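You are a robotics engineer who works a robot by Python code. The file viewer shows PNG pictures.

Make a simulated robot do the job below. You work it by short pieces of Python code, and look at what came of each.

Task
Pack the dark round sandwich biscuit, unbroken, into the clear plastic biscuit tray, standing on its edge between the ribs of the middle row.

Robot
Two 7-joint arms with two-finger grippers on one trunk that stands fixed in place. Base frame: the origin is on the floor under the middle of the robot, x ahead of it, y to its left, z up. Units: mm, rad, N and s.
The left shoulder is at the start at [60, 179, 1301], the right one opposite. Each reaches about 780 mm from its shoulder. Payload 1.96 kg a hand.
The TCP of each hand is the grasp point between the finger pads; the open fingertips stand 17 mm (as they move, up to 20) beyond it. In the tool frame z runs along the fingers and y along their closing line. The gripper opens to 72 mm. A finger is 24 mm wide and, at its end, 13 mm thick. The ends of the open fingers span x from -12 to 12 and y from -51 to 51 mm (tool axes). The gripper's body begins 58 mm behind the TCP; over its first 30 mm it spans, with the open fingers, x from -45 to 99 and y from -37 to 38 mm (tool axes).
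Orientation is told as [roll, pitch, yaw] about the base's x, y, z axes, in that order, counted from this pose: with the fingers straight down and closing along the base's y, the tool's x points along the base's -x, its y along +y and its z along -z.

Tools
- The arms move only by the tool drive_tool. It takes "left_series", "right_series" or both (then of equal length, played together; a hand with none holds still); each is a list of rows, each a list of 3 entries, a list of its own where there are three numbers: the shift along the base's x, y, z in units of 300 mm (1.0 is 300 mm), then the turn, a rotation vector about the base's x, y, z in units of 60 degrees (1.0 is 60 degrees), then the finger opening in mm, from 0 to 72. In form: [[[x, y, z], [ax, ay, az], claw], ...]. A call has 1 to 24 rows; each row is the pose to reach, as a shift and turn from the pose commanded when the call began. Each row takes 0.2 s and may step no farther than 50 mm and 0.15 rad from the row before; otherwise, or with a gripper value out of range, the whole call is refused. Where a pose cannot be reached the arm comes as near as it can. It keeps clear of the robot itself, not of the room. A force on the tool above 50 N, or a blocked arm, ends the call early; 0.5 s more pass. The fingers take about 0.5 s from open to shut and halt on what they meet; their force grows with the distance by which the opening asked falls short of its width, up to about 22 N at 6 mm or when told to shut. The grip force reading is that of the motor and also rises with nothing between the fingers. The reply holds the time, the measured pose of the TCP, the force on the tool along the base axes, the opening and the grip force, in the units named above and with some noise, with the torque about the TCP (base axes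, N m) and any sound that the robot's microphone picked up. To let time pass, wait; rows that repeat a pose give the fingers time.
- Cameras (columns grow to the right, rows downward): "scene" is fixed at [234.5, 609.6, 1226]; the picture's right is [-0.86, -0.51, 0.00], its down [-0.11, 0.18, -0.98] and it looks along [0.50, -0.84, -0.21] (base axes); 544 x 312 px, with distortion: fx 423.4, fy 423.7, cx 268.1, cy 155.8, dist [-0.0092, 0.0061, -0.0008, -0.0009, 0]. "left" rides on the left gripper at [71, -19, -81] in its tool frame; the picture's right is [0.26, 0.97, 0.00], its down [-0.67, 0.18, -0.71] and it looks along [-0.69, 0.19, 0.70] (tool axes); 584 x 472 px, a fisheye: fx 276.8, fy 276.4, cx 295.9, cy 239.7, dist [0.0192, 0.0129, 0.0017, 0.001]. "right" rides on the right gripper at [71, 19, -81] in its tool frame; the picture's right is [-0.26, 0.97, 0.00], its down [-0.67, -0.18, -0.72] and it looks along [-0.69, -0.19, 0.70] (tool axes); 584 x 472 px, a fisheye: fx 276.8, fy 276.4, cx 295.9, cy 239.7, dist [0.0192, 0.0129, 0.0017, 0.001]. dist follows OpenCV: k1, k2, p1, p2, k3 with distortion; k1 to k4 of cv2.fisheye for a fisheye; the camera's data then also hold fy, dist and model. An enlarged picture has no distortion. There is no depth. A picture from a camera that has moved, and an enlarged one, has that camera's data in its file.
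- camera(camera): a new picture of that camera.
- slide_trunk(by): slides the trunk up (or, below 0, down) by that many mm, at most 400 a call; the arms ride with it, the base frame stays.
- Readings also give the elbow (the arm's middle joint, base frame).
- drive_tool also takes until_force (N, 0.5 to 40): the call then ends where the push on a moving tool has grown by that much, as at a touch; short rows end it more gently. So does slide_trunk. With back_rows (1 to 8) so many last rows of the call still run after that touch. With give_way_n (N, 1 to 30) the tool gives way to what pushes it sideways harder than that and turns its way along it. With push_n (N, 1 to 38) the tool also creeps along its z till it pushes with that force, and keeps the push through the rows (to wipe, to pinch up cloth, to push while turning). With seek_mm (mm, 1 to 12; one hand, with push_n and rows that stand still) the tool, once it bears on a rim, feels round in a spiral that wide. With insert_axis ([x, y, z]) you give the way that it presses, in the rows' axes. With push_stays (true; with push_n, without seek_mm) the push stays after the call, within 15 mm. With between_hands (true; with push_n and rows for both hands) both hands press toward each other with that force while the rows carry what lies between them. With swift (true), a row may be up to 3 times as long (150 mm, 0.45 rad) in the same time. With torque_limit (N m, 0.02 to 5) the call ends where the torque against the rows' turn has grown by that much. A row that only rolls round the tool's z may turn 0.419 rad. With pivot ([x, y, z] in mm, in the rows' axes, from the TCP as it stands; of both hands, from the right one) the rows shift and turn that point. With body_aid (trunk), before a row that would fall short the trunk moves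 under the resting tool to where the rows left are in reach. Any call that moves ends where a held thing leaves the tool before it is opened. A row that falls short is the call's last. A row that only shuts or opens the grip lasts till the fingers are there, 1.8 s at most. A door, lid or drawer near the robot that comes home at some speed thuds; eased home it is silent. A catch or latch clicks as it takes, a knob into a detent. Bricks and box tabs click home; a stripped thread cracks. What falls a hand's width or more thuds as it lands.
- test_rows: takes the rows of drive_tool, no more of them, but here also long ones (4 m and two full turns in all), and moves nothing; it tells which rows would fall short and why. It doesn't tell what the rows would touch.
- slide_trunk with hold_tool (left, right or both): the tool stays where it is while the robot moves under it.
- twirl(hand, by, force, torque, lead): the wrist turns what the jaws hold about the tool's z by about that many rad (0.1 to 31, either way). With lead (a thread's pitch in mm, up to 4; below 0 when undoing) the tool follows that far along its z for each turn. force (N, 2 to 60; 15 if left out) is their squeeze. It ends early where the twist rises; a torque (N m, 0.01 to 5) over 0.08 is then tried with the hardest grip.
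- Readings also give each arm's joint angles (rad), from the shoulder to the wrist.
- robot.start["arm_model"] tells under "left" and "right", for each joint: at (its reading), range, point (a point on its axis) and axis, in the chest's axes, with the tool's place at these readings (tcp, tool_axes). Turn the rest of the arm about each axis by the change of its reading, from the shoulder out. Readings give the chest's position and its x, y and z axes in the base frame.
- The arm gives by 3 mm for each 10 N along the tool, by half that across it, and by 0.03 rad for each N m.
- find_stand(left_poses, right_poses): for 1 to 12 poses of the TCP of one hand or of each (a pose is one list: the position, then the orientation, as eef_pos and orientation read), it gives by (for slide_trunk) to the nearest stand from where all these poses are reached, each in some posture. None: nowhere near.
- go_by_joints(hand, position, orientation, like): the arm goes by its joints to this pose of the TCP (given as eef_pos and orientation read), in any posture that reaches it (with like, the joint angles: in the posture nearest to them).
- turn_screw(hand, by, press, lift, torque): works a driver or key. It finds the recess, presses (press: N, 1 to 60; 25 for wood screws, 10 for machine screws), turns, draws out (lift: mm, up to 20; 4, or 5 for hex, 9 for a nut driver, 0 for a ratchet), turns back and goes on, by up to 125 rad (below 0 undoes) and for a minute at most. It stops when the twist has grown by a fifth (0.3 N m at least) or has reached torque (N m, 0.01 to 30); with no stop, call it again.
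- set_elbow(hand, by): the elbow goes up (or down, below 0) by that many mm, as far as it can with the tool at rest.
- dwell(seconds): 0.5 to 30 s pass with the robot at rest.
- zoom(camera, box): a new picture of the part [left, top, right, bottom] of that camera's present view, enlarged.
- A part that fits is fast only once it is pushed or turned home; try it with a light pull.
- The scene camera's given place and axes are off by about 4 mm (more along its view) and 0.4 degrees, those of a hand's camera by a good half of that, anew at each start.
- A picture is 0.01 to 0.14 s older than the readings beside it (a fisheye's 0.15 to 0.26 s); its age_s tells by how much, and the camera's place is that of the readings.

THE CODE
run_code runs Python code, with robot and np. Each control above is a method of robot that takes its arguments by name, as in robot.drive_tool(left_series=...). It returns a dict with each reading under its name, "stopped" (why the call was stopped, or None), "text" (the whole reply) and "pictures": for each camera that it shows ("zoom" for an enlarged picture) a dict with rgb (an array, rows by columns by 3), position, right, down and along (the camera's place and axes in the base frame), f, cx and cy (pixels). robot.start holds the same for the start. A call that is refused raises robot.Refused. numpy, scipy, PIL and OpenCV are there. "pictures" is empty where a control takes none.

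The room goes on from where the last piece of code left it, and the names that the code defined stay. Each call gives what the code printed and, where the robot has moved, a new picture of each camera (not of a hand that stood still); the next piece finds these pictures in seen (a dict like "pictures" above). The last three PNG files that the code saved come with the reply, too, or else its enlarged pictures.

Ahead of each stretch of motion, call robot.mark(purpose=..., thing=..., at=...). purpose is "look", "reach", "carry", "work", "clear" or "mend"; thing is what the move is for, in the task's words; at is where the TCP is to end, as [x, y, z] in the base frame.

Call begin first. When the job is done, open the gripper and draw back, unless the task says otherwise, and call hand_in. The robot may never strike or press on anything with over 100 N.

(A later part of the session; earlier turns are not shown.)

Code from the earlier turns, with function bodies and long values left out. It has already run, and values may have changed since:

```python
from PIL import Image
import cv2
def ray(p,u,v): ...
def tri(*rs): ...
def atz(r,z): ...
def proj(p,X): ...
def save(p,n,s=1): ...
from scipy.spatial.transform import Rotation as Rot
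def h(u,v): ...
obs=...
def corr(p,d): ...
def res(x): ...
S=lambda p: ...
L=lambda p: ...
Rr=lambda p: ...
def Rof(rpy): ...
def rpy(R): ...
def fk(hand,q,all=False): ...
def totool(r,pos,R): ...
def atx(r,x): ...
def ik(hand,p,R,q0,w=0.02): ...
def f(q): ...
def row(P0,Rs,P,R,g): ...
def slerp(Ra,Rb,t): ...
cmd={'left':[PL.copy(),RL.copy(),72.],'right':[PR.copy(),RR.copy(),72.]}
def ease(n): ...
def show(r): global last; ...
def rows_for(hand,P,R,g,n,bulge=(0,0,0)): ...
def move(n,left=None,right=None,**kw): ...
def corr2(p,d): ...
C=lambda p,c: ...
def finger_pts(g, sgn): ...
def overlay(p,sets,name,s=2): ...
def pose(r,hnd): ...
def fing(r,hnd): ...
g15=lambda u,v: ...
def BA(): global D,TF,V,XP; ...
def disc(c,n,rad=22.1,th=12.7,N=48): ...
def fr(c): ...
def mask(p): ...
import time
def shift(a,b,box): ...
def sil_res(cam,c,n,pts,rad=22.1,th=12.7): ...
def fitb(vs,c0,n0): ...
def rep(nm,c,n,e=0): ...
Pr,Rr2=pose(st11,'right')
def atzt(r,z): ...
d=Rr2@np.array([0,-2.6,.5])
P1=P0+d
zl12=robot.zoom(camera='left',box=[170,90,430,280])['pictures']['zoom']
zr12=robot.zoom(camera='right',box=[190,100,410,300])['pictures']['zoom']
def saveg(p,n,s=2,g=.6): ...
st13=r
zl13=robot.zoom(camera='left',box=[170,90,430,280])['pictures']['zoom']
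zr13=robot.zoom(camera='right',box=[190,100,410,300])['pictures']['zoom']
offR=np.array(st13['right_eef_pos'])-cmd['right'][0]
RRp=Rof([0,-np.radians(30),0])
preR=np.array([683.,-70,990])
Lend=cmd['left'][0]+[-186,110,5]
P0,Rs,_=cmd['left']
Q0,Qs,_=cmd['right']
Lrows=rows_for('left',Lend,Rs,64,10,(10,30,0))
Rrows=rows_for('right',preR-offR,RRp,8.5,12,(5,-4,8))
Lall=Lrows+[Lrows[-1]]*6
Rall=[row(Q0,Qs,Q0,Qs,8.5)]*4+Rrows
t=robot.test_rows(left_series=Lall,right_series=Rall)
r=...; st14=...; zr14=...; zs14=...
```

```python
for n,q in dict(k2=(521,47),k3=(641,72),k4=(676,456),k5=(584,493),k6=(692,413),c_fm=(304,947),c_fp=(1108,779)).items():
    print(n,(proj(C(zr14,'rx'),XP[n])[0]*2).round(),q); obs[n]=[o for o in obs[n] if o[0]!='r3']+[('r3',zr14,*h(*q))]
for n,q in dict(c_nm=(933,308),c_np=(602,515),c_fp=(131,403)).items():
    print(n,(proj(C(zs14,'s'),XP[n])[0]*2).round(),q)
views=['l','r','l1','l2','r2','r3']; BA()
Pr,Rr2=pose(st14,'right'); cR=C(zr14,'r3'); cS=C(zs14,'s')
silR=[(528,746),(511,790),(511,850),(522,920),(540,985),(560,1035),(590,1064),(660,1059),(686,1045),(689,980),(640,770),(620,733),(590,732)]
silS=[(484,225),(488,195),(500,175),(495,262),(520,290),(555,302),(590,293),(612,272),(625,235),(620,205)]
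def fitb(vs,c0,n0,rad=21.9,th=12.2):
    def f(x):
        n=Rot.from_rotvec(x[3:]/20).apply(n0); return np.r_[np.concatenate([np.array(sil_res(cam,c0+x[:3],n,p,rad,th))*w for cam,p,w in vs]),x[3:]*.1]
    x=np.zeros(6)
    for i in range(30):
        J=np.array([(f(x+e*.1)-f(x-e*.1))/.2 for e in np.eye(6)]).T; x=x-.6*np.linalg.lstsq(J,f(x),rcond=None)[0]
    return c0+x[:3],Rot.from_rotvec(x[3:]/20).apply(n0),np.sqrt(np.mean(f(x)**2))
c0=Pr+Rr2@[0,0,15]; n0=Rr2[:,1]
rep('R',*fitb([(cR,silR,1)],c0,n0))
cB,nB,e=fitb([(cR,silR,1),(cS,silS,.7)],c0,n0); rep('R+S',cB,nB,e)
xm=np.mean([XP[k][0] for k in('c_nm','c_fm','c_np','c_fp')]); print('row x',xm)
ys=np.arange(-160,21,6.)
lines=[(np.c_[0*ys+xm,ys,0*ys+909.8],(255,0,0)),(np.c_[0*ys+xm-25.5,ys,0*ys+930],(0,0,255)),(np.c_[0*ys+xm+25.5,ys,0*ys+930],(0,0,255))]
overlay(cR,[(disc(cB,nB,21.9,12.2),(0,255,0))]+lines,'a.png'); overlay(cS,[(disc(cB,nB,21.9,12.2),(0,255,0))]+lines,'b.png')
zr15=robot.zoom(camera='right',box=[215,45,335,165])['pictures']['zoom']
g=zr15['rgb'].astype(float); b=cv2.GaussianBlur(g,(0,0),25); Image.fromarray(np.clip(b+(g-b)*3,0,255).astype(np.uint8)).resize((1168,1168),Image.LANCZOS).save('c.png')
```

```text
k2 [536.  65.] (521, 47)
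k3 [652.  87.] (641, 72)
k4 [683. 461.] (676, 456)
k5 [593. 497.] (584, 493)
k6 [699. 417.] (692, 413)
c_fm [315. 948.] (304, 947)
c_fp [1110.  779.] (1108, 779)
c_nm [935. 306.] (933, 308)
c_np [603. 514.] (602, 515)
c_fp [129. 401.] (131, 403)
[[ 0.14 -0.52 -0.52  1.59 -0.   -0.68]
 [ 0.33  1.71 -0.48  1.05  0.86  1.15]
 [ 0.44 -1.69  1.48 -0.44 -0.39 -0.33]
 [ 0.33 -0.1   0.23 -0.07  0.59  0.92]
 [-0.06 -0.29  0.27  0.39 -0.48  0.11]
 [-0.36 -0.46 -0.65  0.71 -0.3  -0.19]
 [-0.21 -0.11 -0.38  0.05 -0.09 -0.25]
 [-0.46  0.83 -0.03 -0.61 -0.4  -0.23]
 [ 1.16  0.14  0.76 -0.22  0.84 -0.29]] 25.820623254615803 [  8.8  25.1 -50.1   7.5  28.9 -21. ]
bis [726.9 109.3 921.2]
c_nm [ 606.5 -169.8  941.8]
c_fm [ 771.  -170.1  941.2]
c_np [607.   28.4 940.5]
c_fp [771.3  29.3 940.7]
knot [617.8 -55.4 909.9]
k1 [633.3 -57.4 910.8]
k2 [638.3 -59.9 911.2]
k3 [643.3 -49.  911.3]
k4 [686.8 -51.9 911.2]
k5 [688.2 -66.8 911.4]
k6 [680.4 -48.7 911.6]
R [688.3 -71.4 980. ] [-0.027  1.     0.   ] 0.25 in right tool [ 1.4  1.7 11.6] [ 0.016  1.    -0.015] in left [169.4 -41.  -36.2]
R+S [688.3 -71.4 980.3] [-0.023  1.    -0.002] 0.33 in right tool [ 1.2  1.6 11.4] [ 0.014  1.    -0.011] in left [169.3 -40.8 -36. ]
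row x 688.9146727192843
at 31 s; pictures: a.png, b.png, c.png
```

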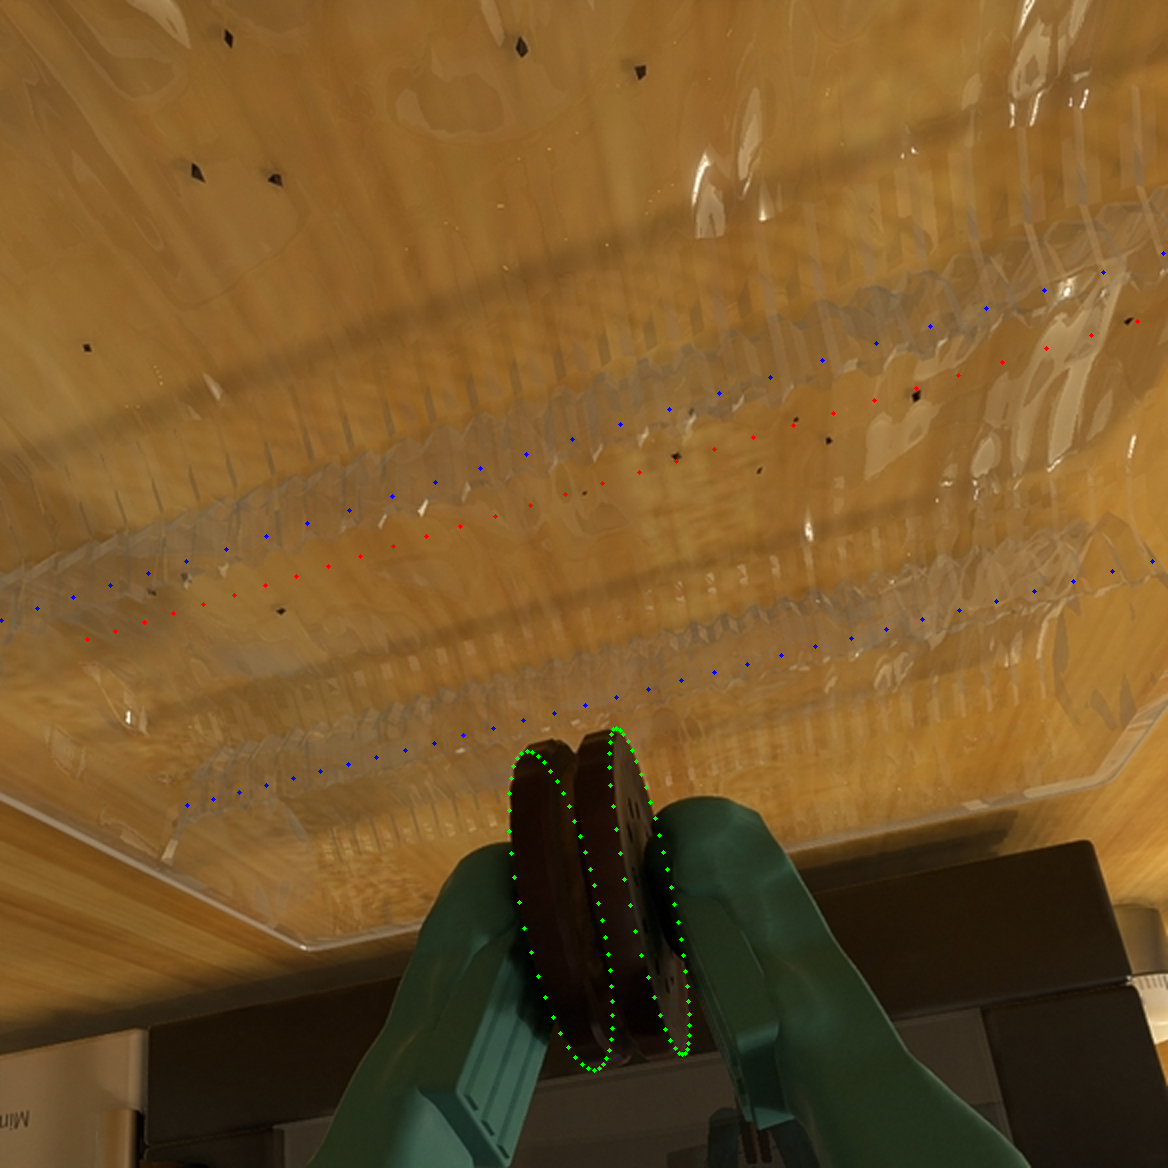

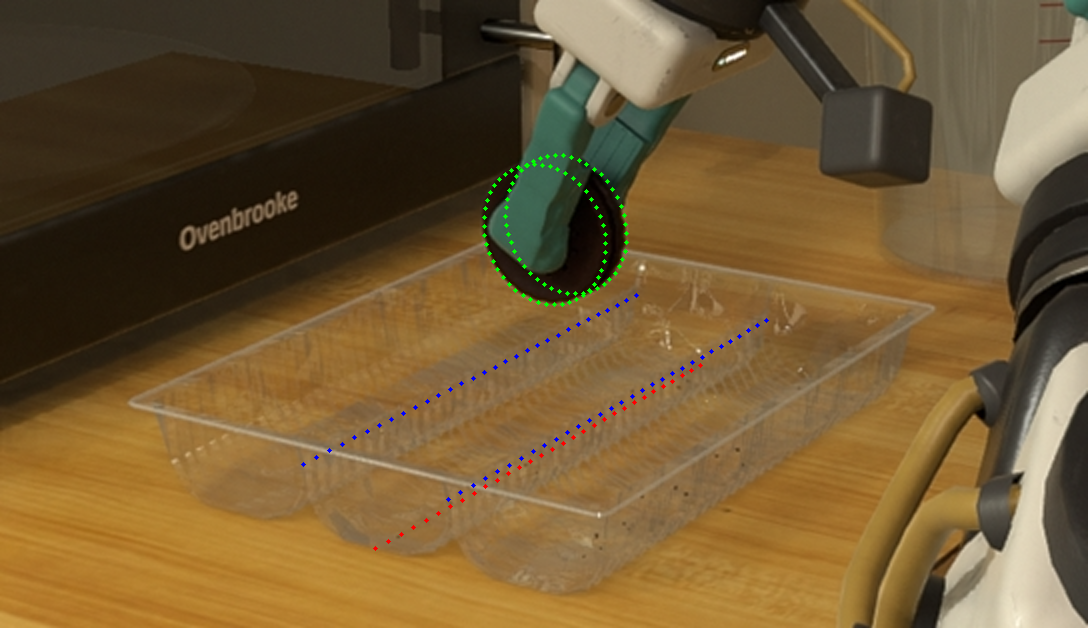

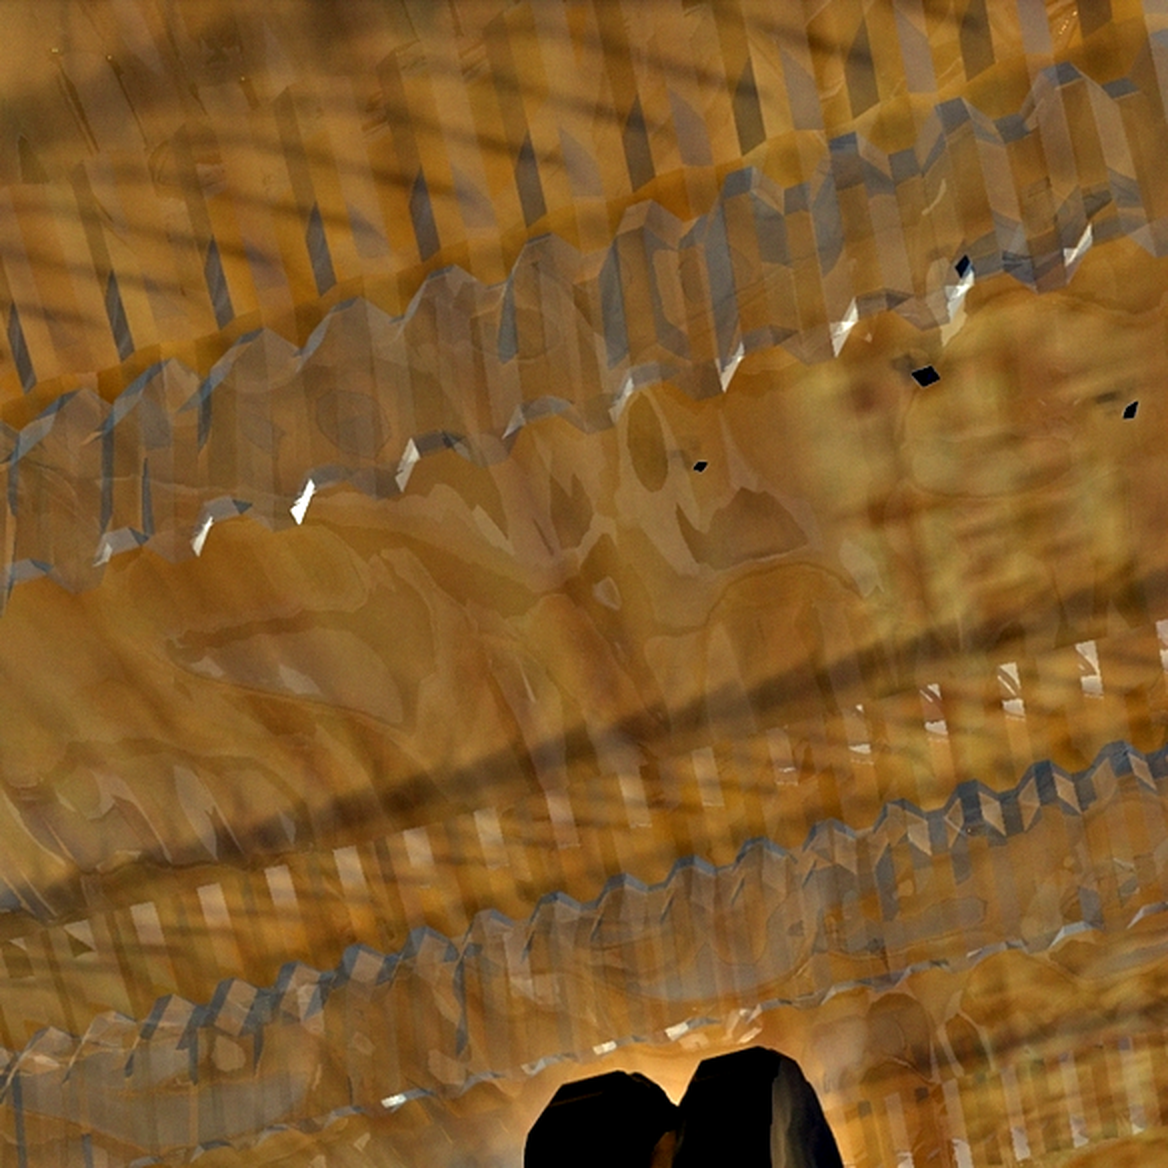

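```python
Q0,Qs,_=cmd['right']; Q1=Rot.from_rotvec([0,0,-.018]).as_matrix()@Qs
rows=[row(Q0,Qs,Q0+[.9*min(1,dz/20),0,-dz],slerp(Qs,Q1,min(1,dz/20)),8.5) for dz in (4,9,14,19,24,29,34,38,41.5,44,46,47.3,48.4,49.3)]
t=robot.test_rows(right_series=rows); print(t['text'])
if 'every row' in t['text']:
    robot.mark(purpose='carry',thing='dark round sandwich biscuit',at=(Pr+[.9,0,-48]).round(1).tolist())
    r=robot.drive_tool(right_series=rows,until_force=2.0); show(r); st16=r
    zr16=robot.zoom(camera='right',box=[190,90,400,280])['pictures']['zoom']; saveg(zr16,'a.png',2,.8)
    zs16=robot.zoom(camera='scene',box=[195,180,295,245])['pictures']['zoom']; saveg(zs16,'b.png',2,.8)
```

```text
every row is in reach
clock: 34.2
left_eef_pos: [412.3, 81.5, 1131.0]
left_orientation: [2.393, -0.649, 2.754]
left_wrist_force: [0.4, -0.8, 0.3]
left_moment: [-0.02, -0.05, 0.01]
left_grip_width: 63.6
left_finger_force: 0.1
left_joint angles: [0.939, 0.974, 0.801, 2.142, -1.749, -1.606, -0.401]
left_elbow: [222.0, 354.2, 1263.3]
right_eef_pos: [684.5, -72.5, 943.5]
right_orientation: [-0.002, -0.525, -0.019]
right_wrist_force: [0.1, -0.1, -0.2]
right_moment: [-0.01, -0.01, 0.04]
right_grip_width: 12.4
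right_finger_force: 9.4
right_joint angles: [-0.29, 1.056, -0.168, 1.047, 0.024, 0.532, 0.246]
right_elbow: [305.4, -112.2, 1231.6]
right joints allow a turn about the tool's z of: [3.142, -3.665]
trunk travel left (down, up): [-677.0, 313.0]
chest position: [3.7, 1.2, 1131.7]
chest axes: [[1.0, 0.0, -0.0025], [0.0, 1.0, -0.0007], [0.0025, 0.0007, 1.0]]
stopped in row 13 (right hand): the force on the tool changed by as much as was asked; the commanded pose now lies on the row's line, as far along as the tool got
at 34 s; pictures: scene, right, a.png, b.png
```

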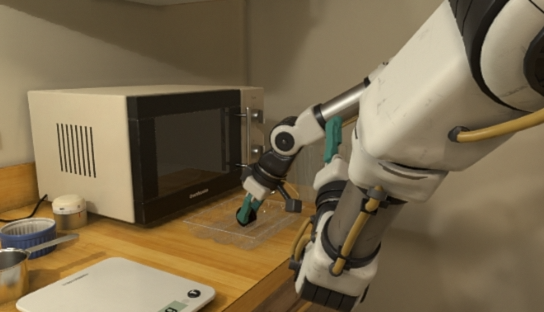

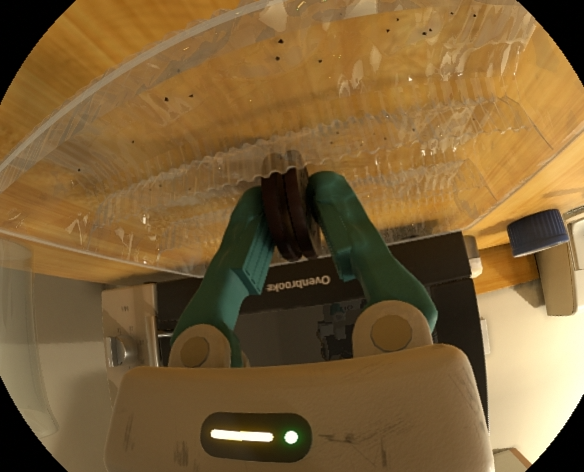

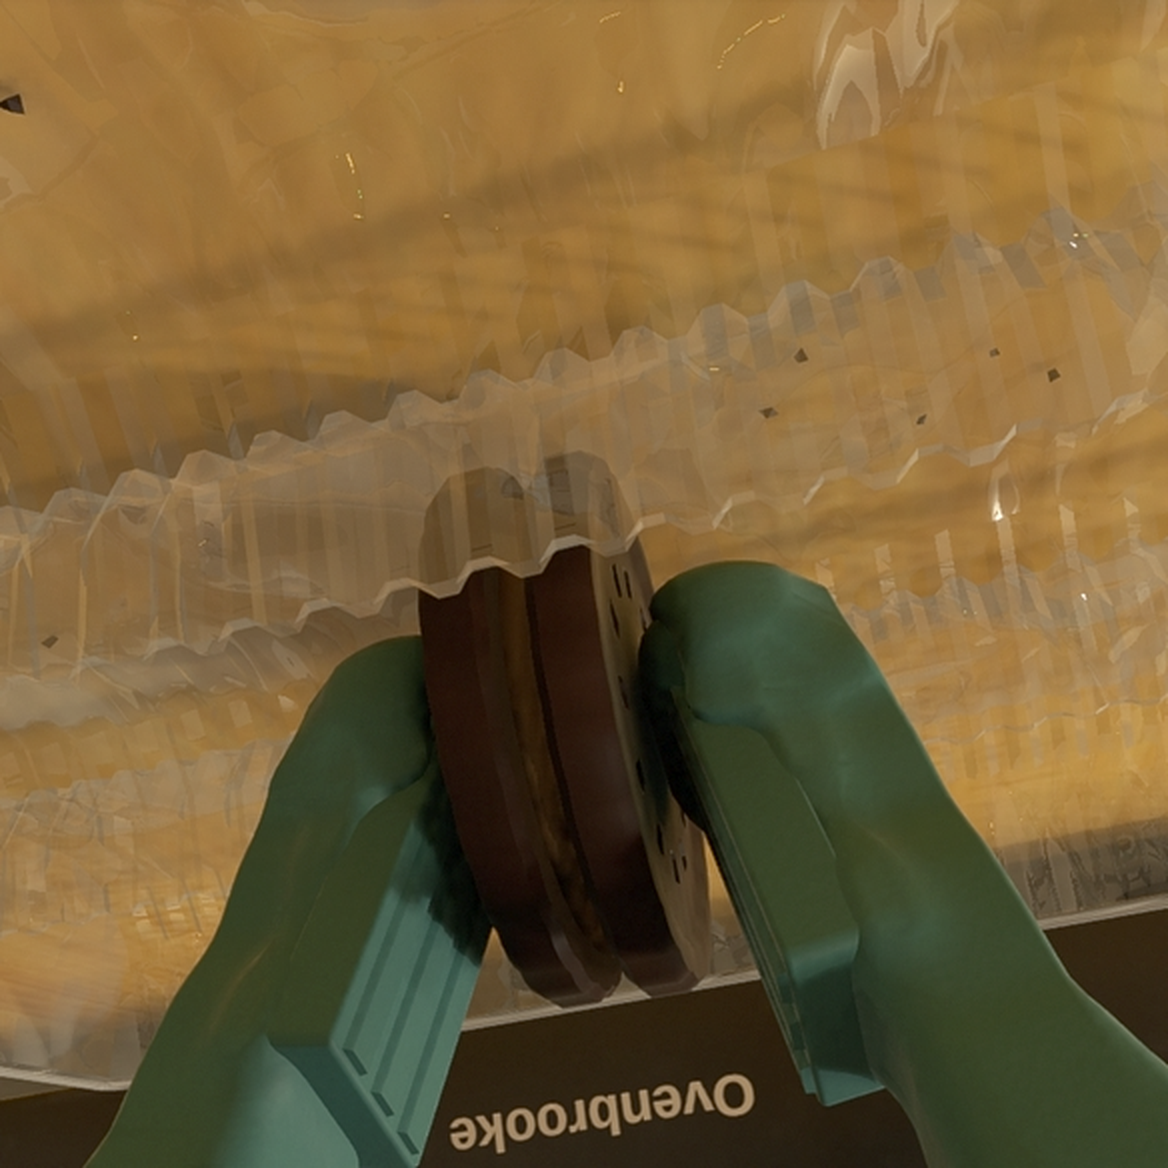

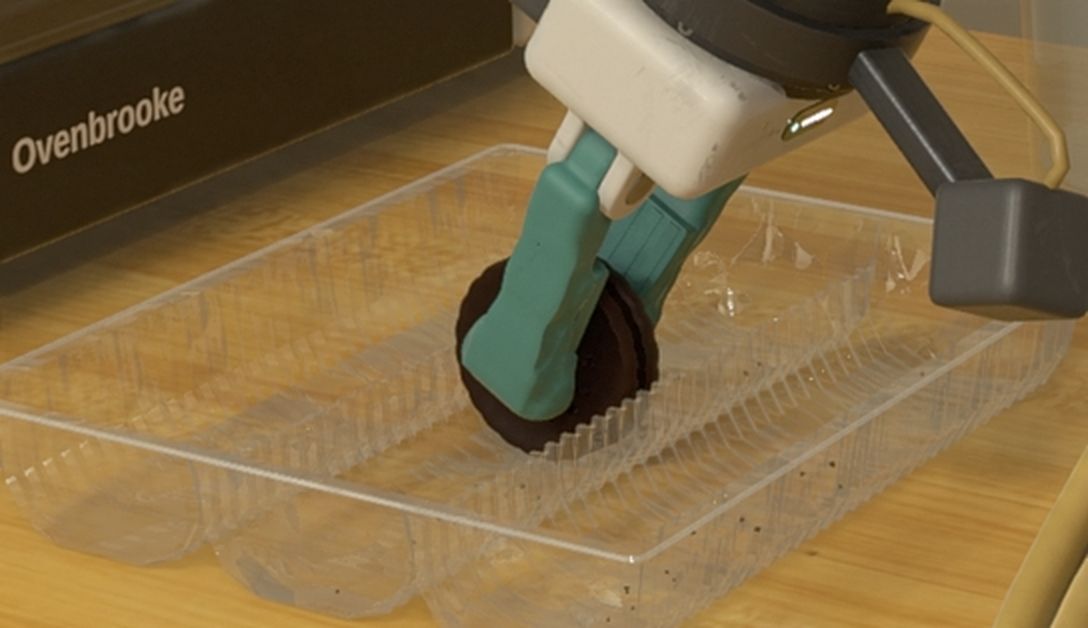

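```python
Pr,Rr2=pose(st16,'right'); cmd['right']=[Pr.copy(),Rr2.copy(),8.5]
endR=Pr+[-75,-10,135]
robot.mark(purpose='clear',thing='dark round sandwich biscuit',at=endR.round(1).tolist())
r=robot.drive_tool(right_series=[[[0,0,0],[0,0,0],g] for g in (12.5,16,22,32)]); show(r); cmd['right'][2]=32
zr17=robot.zoom(camera='right',box=[190,90,400,280])['pictures']['zoom']; saveg(zr17,'a.png',1.5,.8)
zs17=robot.zoom(camera='scene',box=[195,180,295,245])['pictures']['zoom']; saveg(zs17,'b.png',2,.8)
```

```text
clock: 35.9
left_eef_pos: [412.2, 81.5, 1131.0]
left_orientation: [2.393, -0.649, 2.754]
left_wrist_force: [-0.2, -0.3, -0.3]
left_mean force: [-0.19, 0.12, -0.1]
left_moment: [0.02, 0.02, -0.03]
left_grip_width: 63.6
left_finger_force: 0.0
left_joint angles: [0.939, 0.974, 0.801, 2.142, -1.749, -1.606, -0.401]
left_elbow: [222.0, 354.2, 1263.3]
right_eef_pos: [684.0, -72.6, 943.3]
right_orientation: [-0.003, -0.521, -0.017]
right_wrist_force: [-0.4, -0.4, -0.3]
right_mean force: [0.07, -0.17, 0.27]
right_moment: [0.02, 0.01, 0.0]
right_grip_width: 32.4
right_finger_force: 0.1
right_joint angles: [-0.29, 1.056, -0.168, 1.047, 0.023, 0.536, 0.246]
right_elbow: [305.4, -112.2, 1231.6]
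right joints allow a turn about the tool's z of: [3.142, -3.665]
trunk travel left (down, up): [-677.0, 313.0]
chest position: [3.7, 1.2, 1131.7]
chest axes: [[1.0, 0.0, -0.0024], [0.0, 1.0, -0.0007], [0.0024, 0.0007, 1.0]]
at 36 s; pictures: scene, right, a.png, b.png
```

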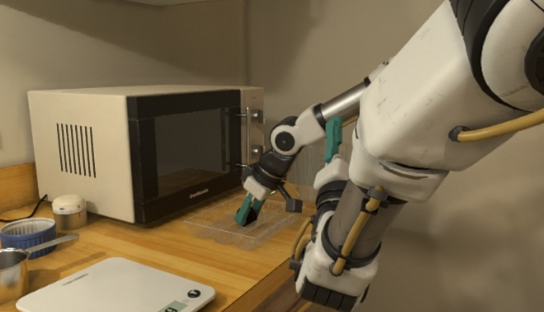

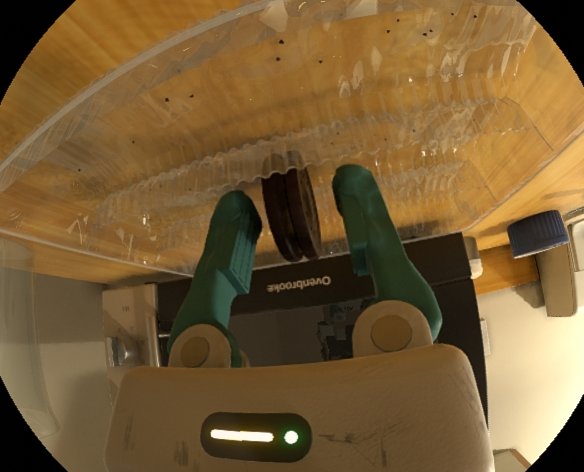

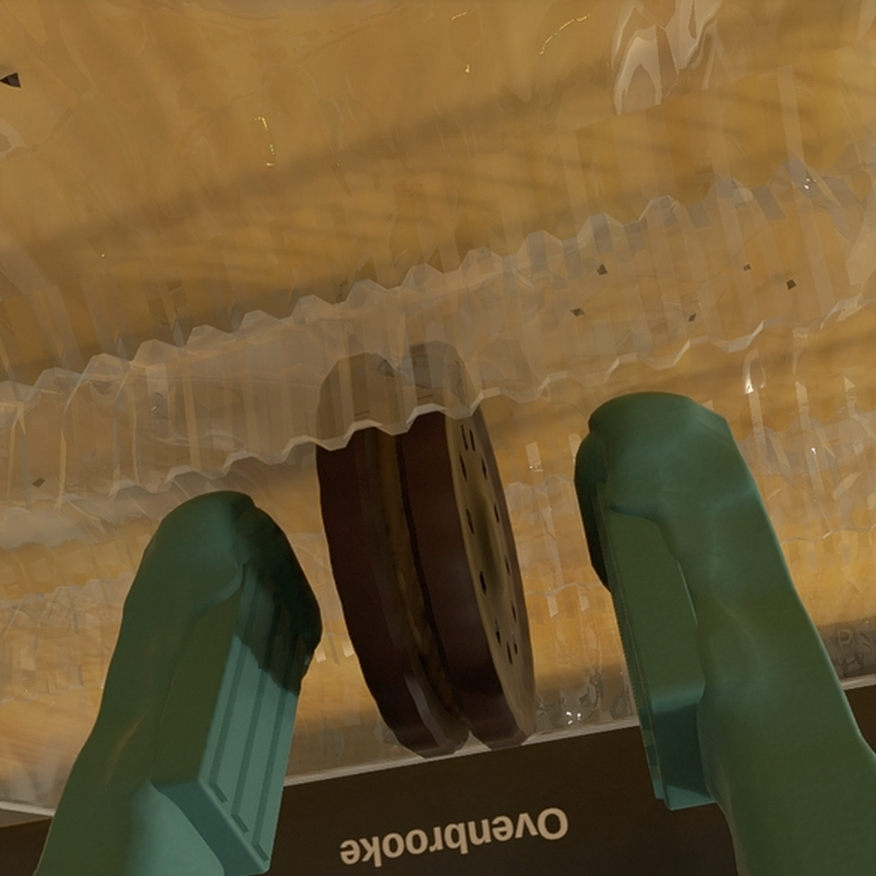

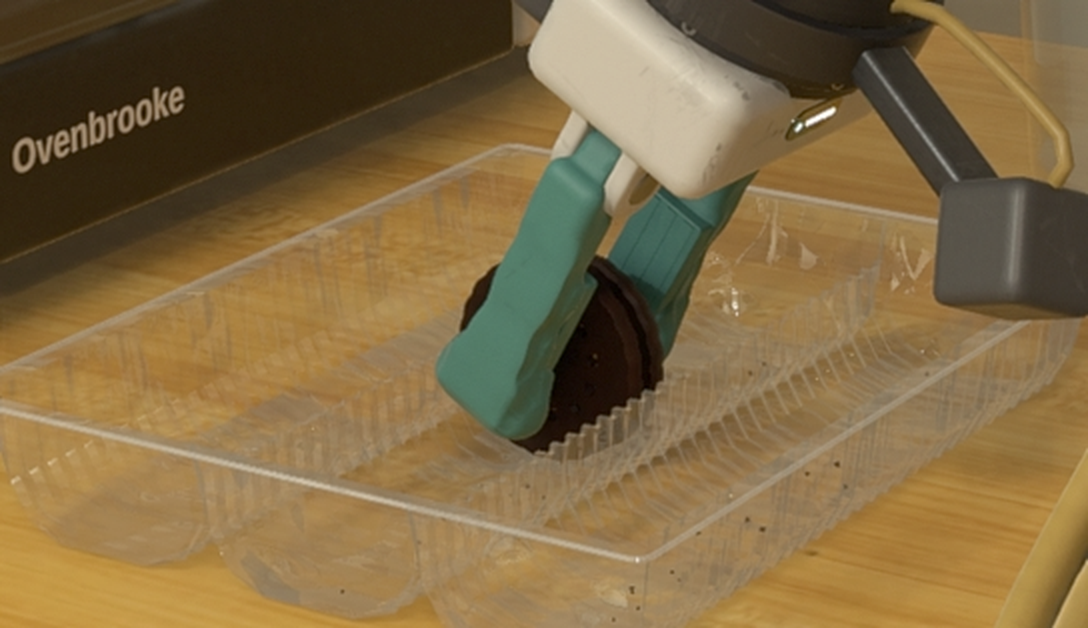

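```python
endR=cmd['right'][0]+[-70,0,135]
rows=rows_for('right',endR,cmd['right'][1],72,8,(12,0,0))
for rw,g in zip(rows,(32,32,40,52,64,72,72,72)): rw[2]=g
t=robot.test_rows(right_series=rows); print(t['text'])
if 'every row' in t['text']:
    robot.mark(purpose='clear',thing='dark round sandwich biscuit',at=endR.round(1).tolist())
    r=robot.drive_tool(right_series=rows); show(r)
time.sleep(2)
zr18=robot.zoom(camera='right',box=[190,20,370,170])['pictures']['zoom']; saveg(zr18,'a.png',1.5,.8)
zs18=robot.zoom(camera='scene',box=[175,160,315,255])['pictures']['zoom']; saveg(zs18,'b.png',2,.8)
```

```text
every row is in reach
clock: 38.0
left_eef_pos: [412.4, 81.5, 1130.9]
left_orientation: [2.393, -0.649, 2.754]
left_wrist_force: [0.2, -0.1, 0.5]
left_moment: [0.01, 0.0, 0.0]
left_grip_width: 63.6
left_finger_force: 0.0
left_joint angles: [0.937, 0.974, 0.801, 2.14, -1.749, -1.606, -0.4]
left_elbow: [222.0, 354.2, 1263.3]
right_eef_pos: [616.3, -69.4, 1080.8]
right_orientation: [-0.006, -0.524, -0.016]
right_wrist_force: [-0.8, 0.2, -0.5]
right_moment: [-0.02, 0.0, 0.01]
right_grip_width: 71.8
right_finger_force: 0.1
right_joint angles: [-0.389, 0.569, -0.215, 1.438, -0.028, 0.634, 0.274]
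right_elbow: [225.2, -120.2, 1341.0]
right joints allow a turn about the tool's z of: [3.316, -3.665]
trunk travel left (down, up): [-677.0, 313.0]
chest position: [3.4, 1.2, 1131.7]
chest axes: [[1.0, 0.0, -0.0022], [0.0, 1.0, -0.0007], [0.0022, 0.0007, 1.0]]
at 38 s; pictures: scene, right, a.png, b.png
```

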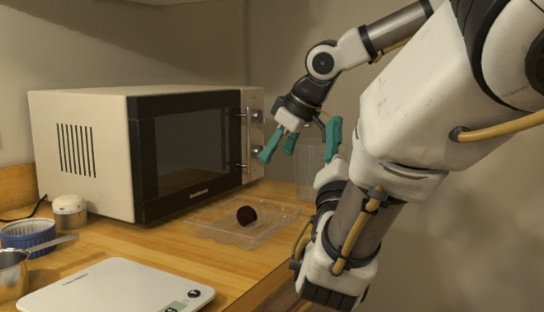

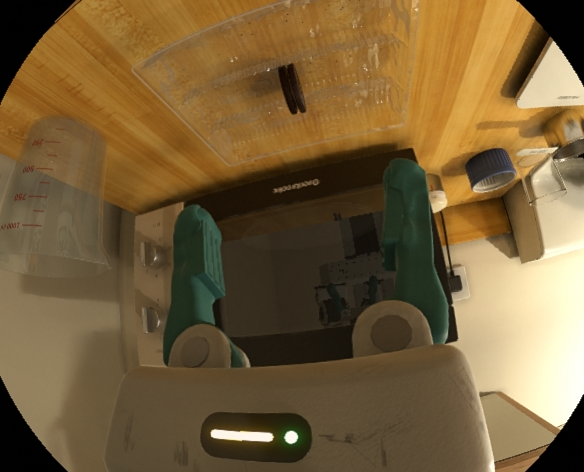

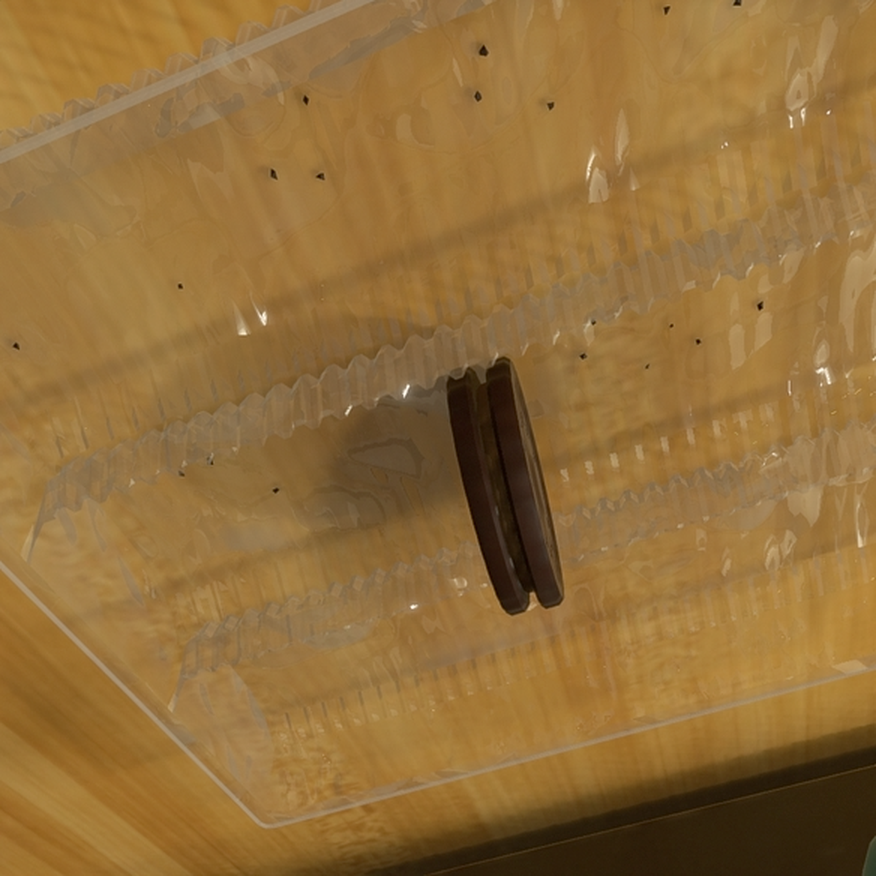

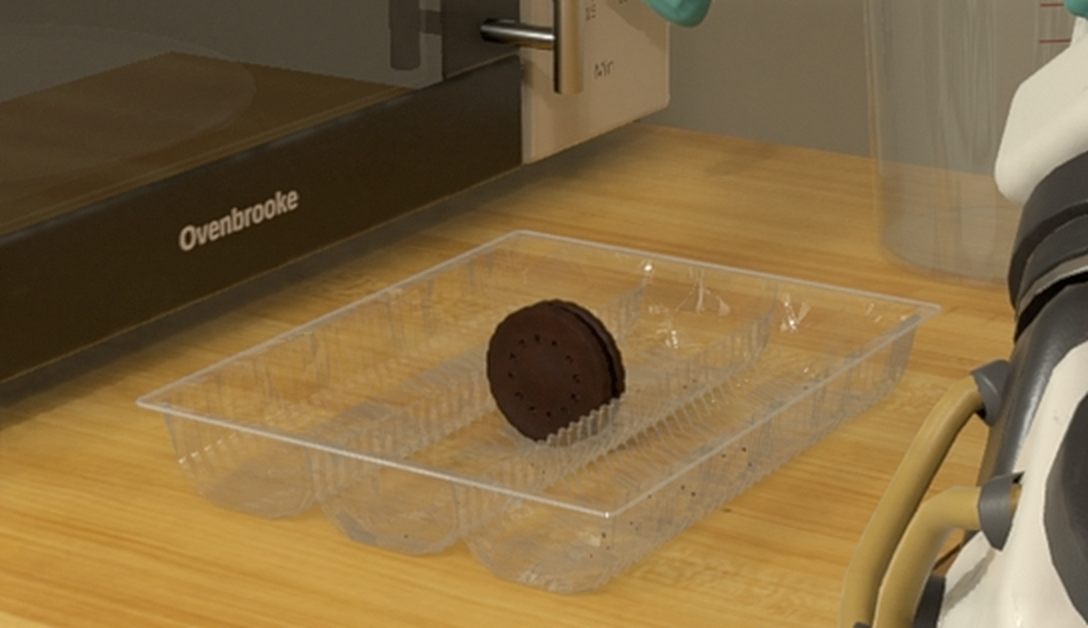

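Request:
hand_in()

```text
Handed in.
```

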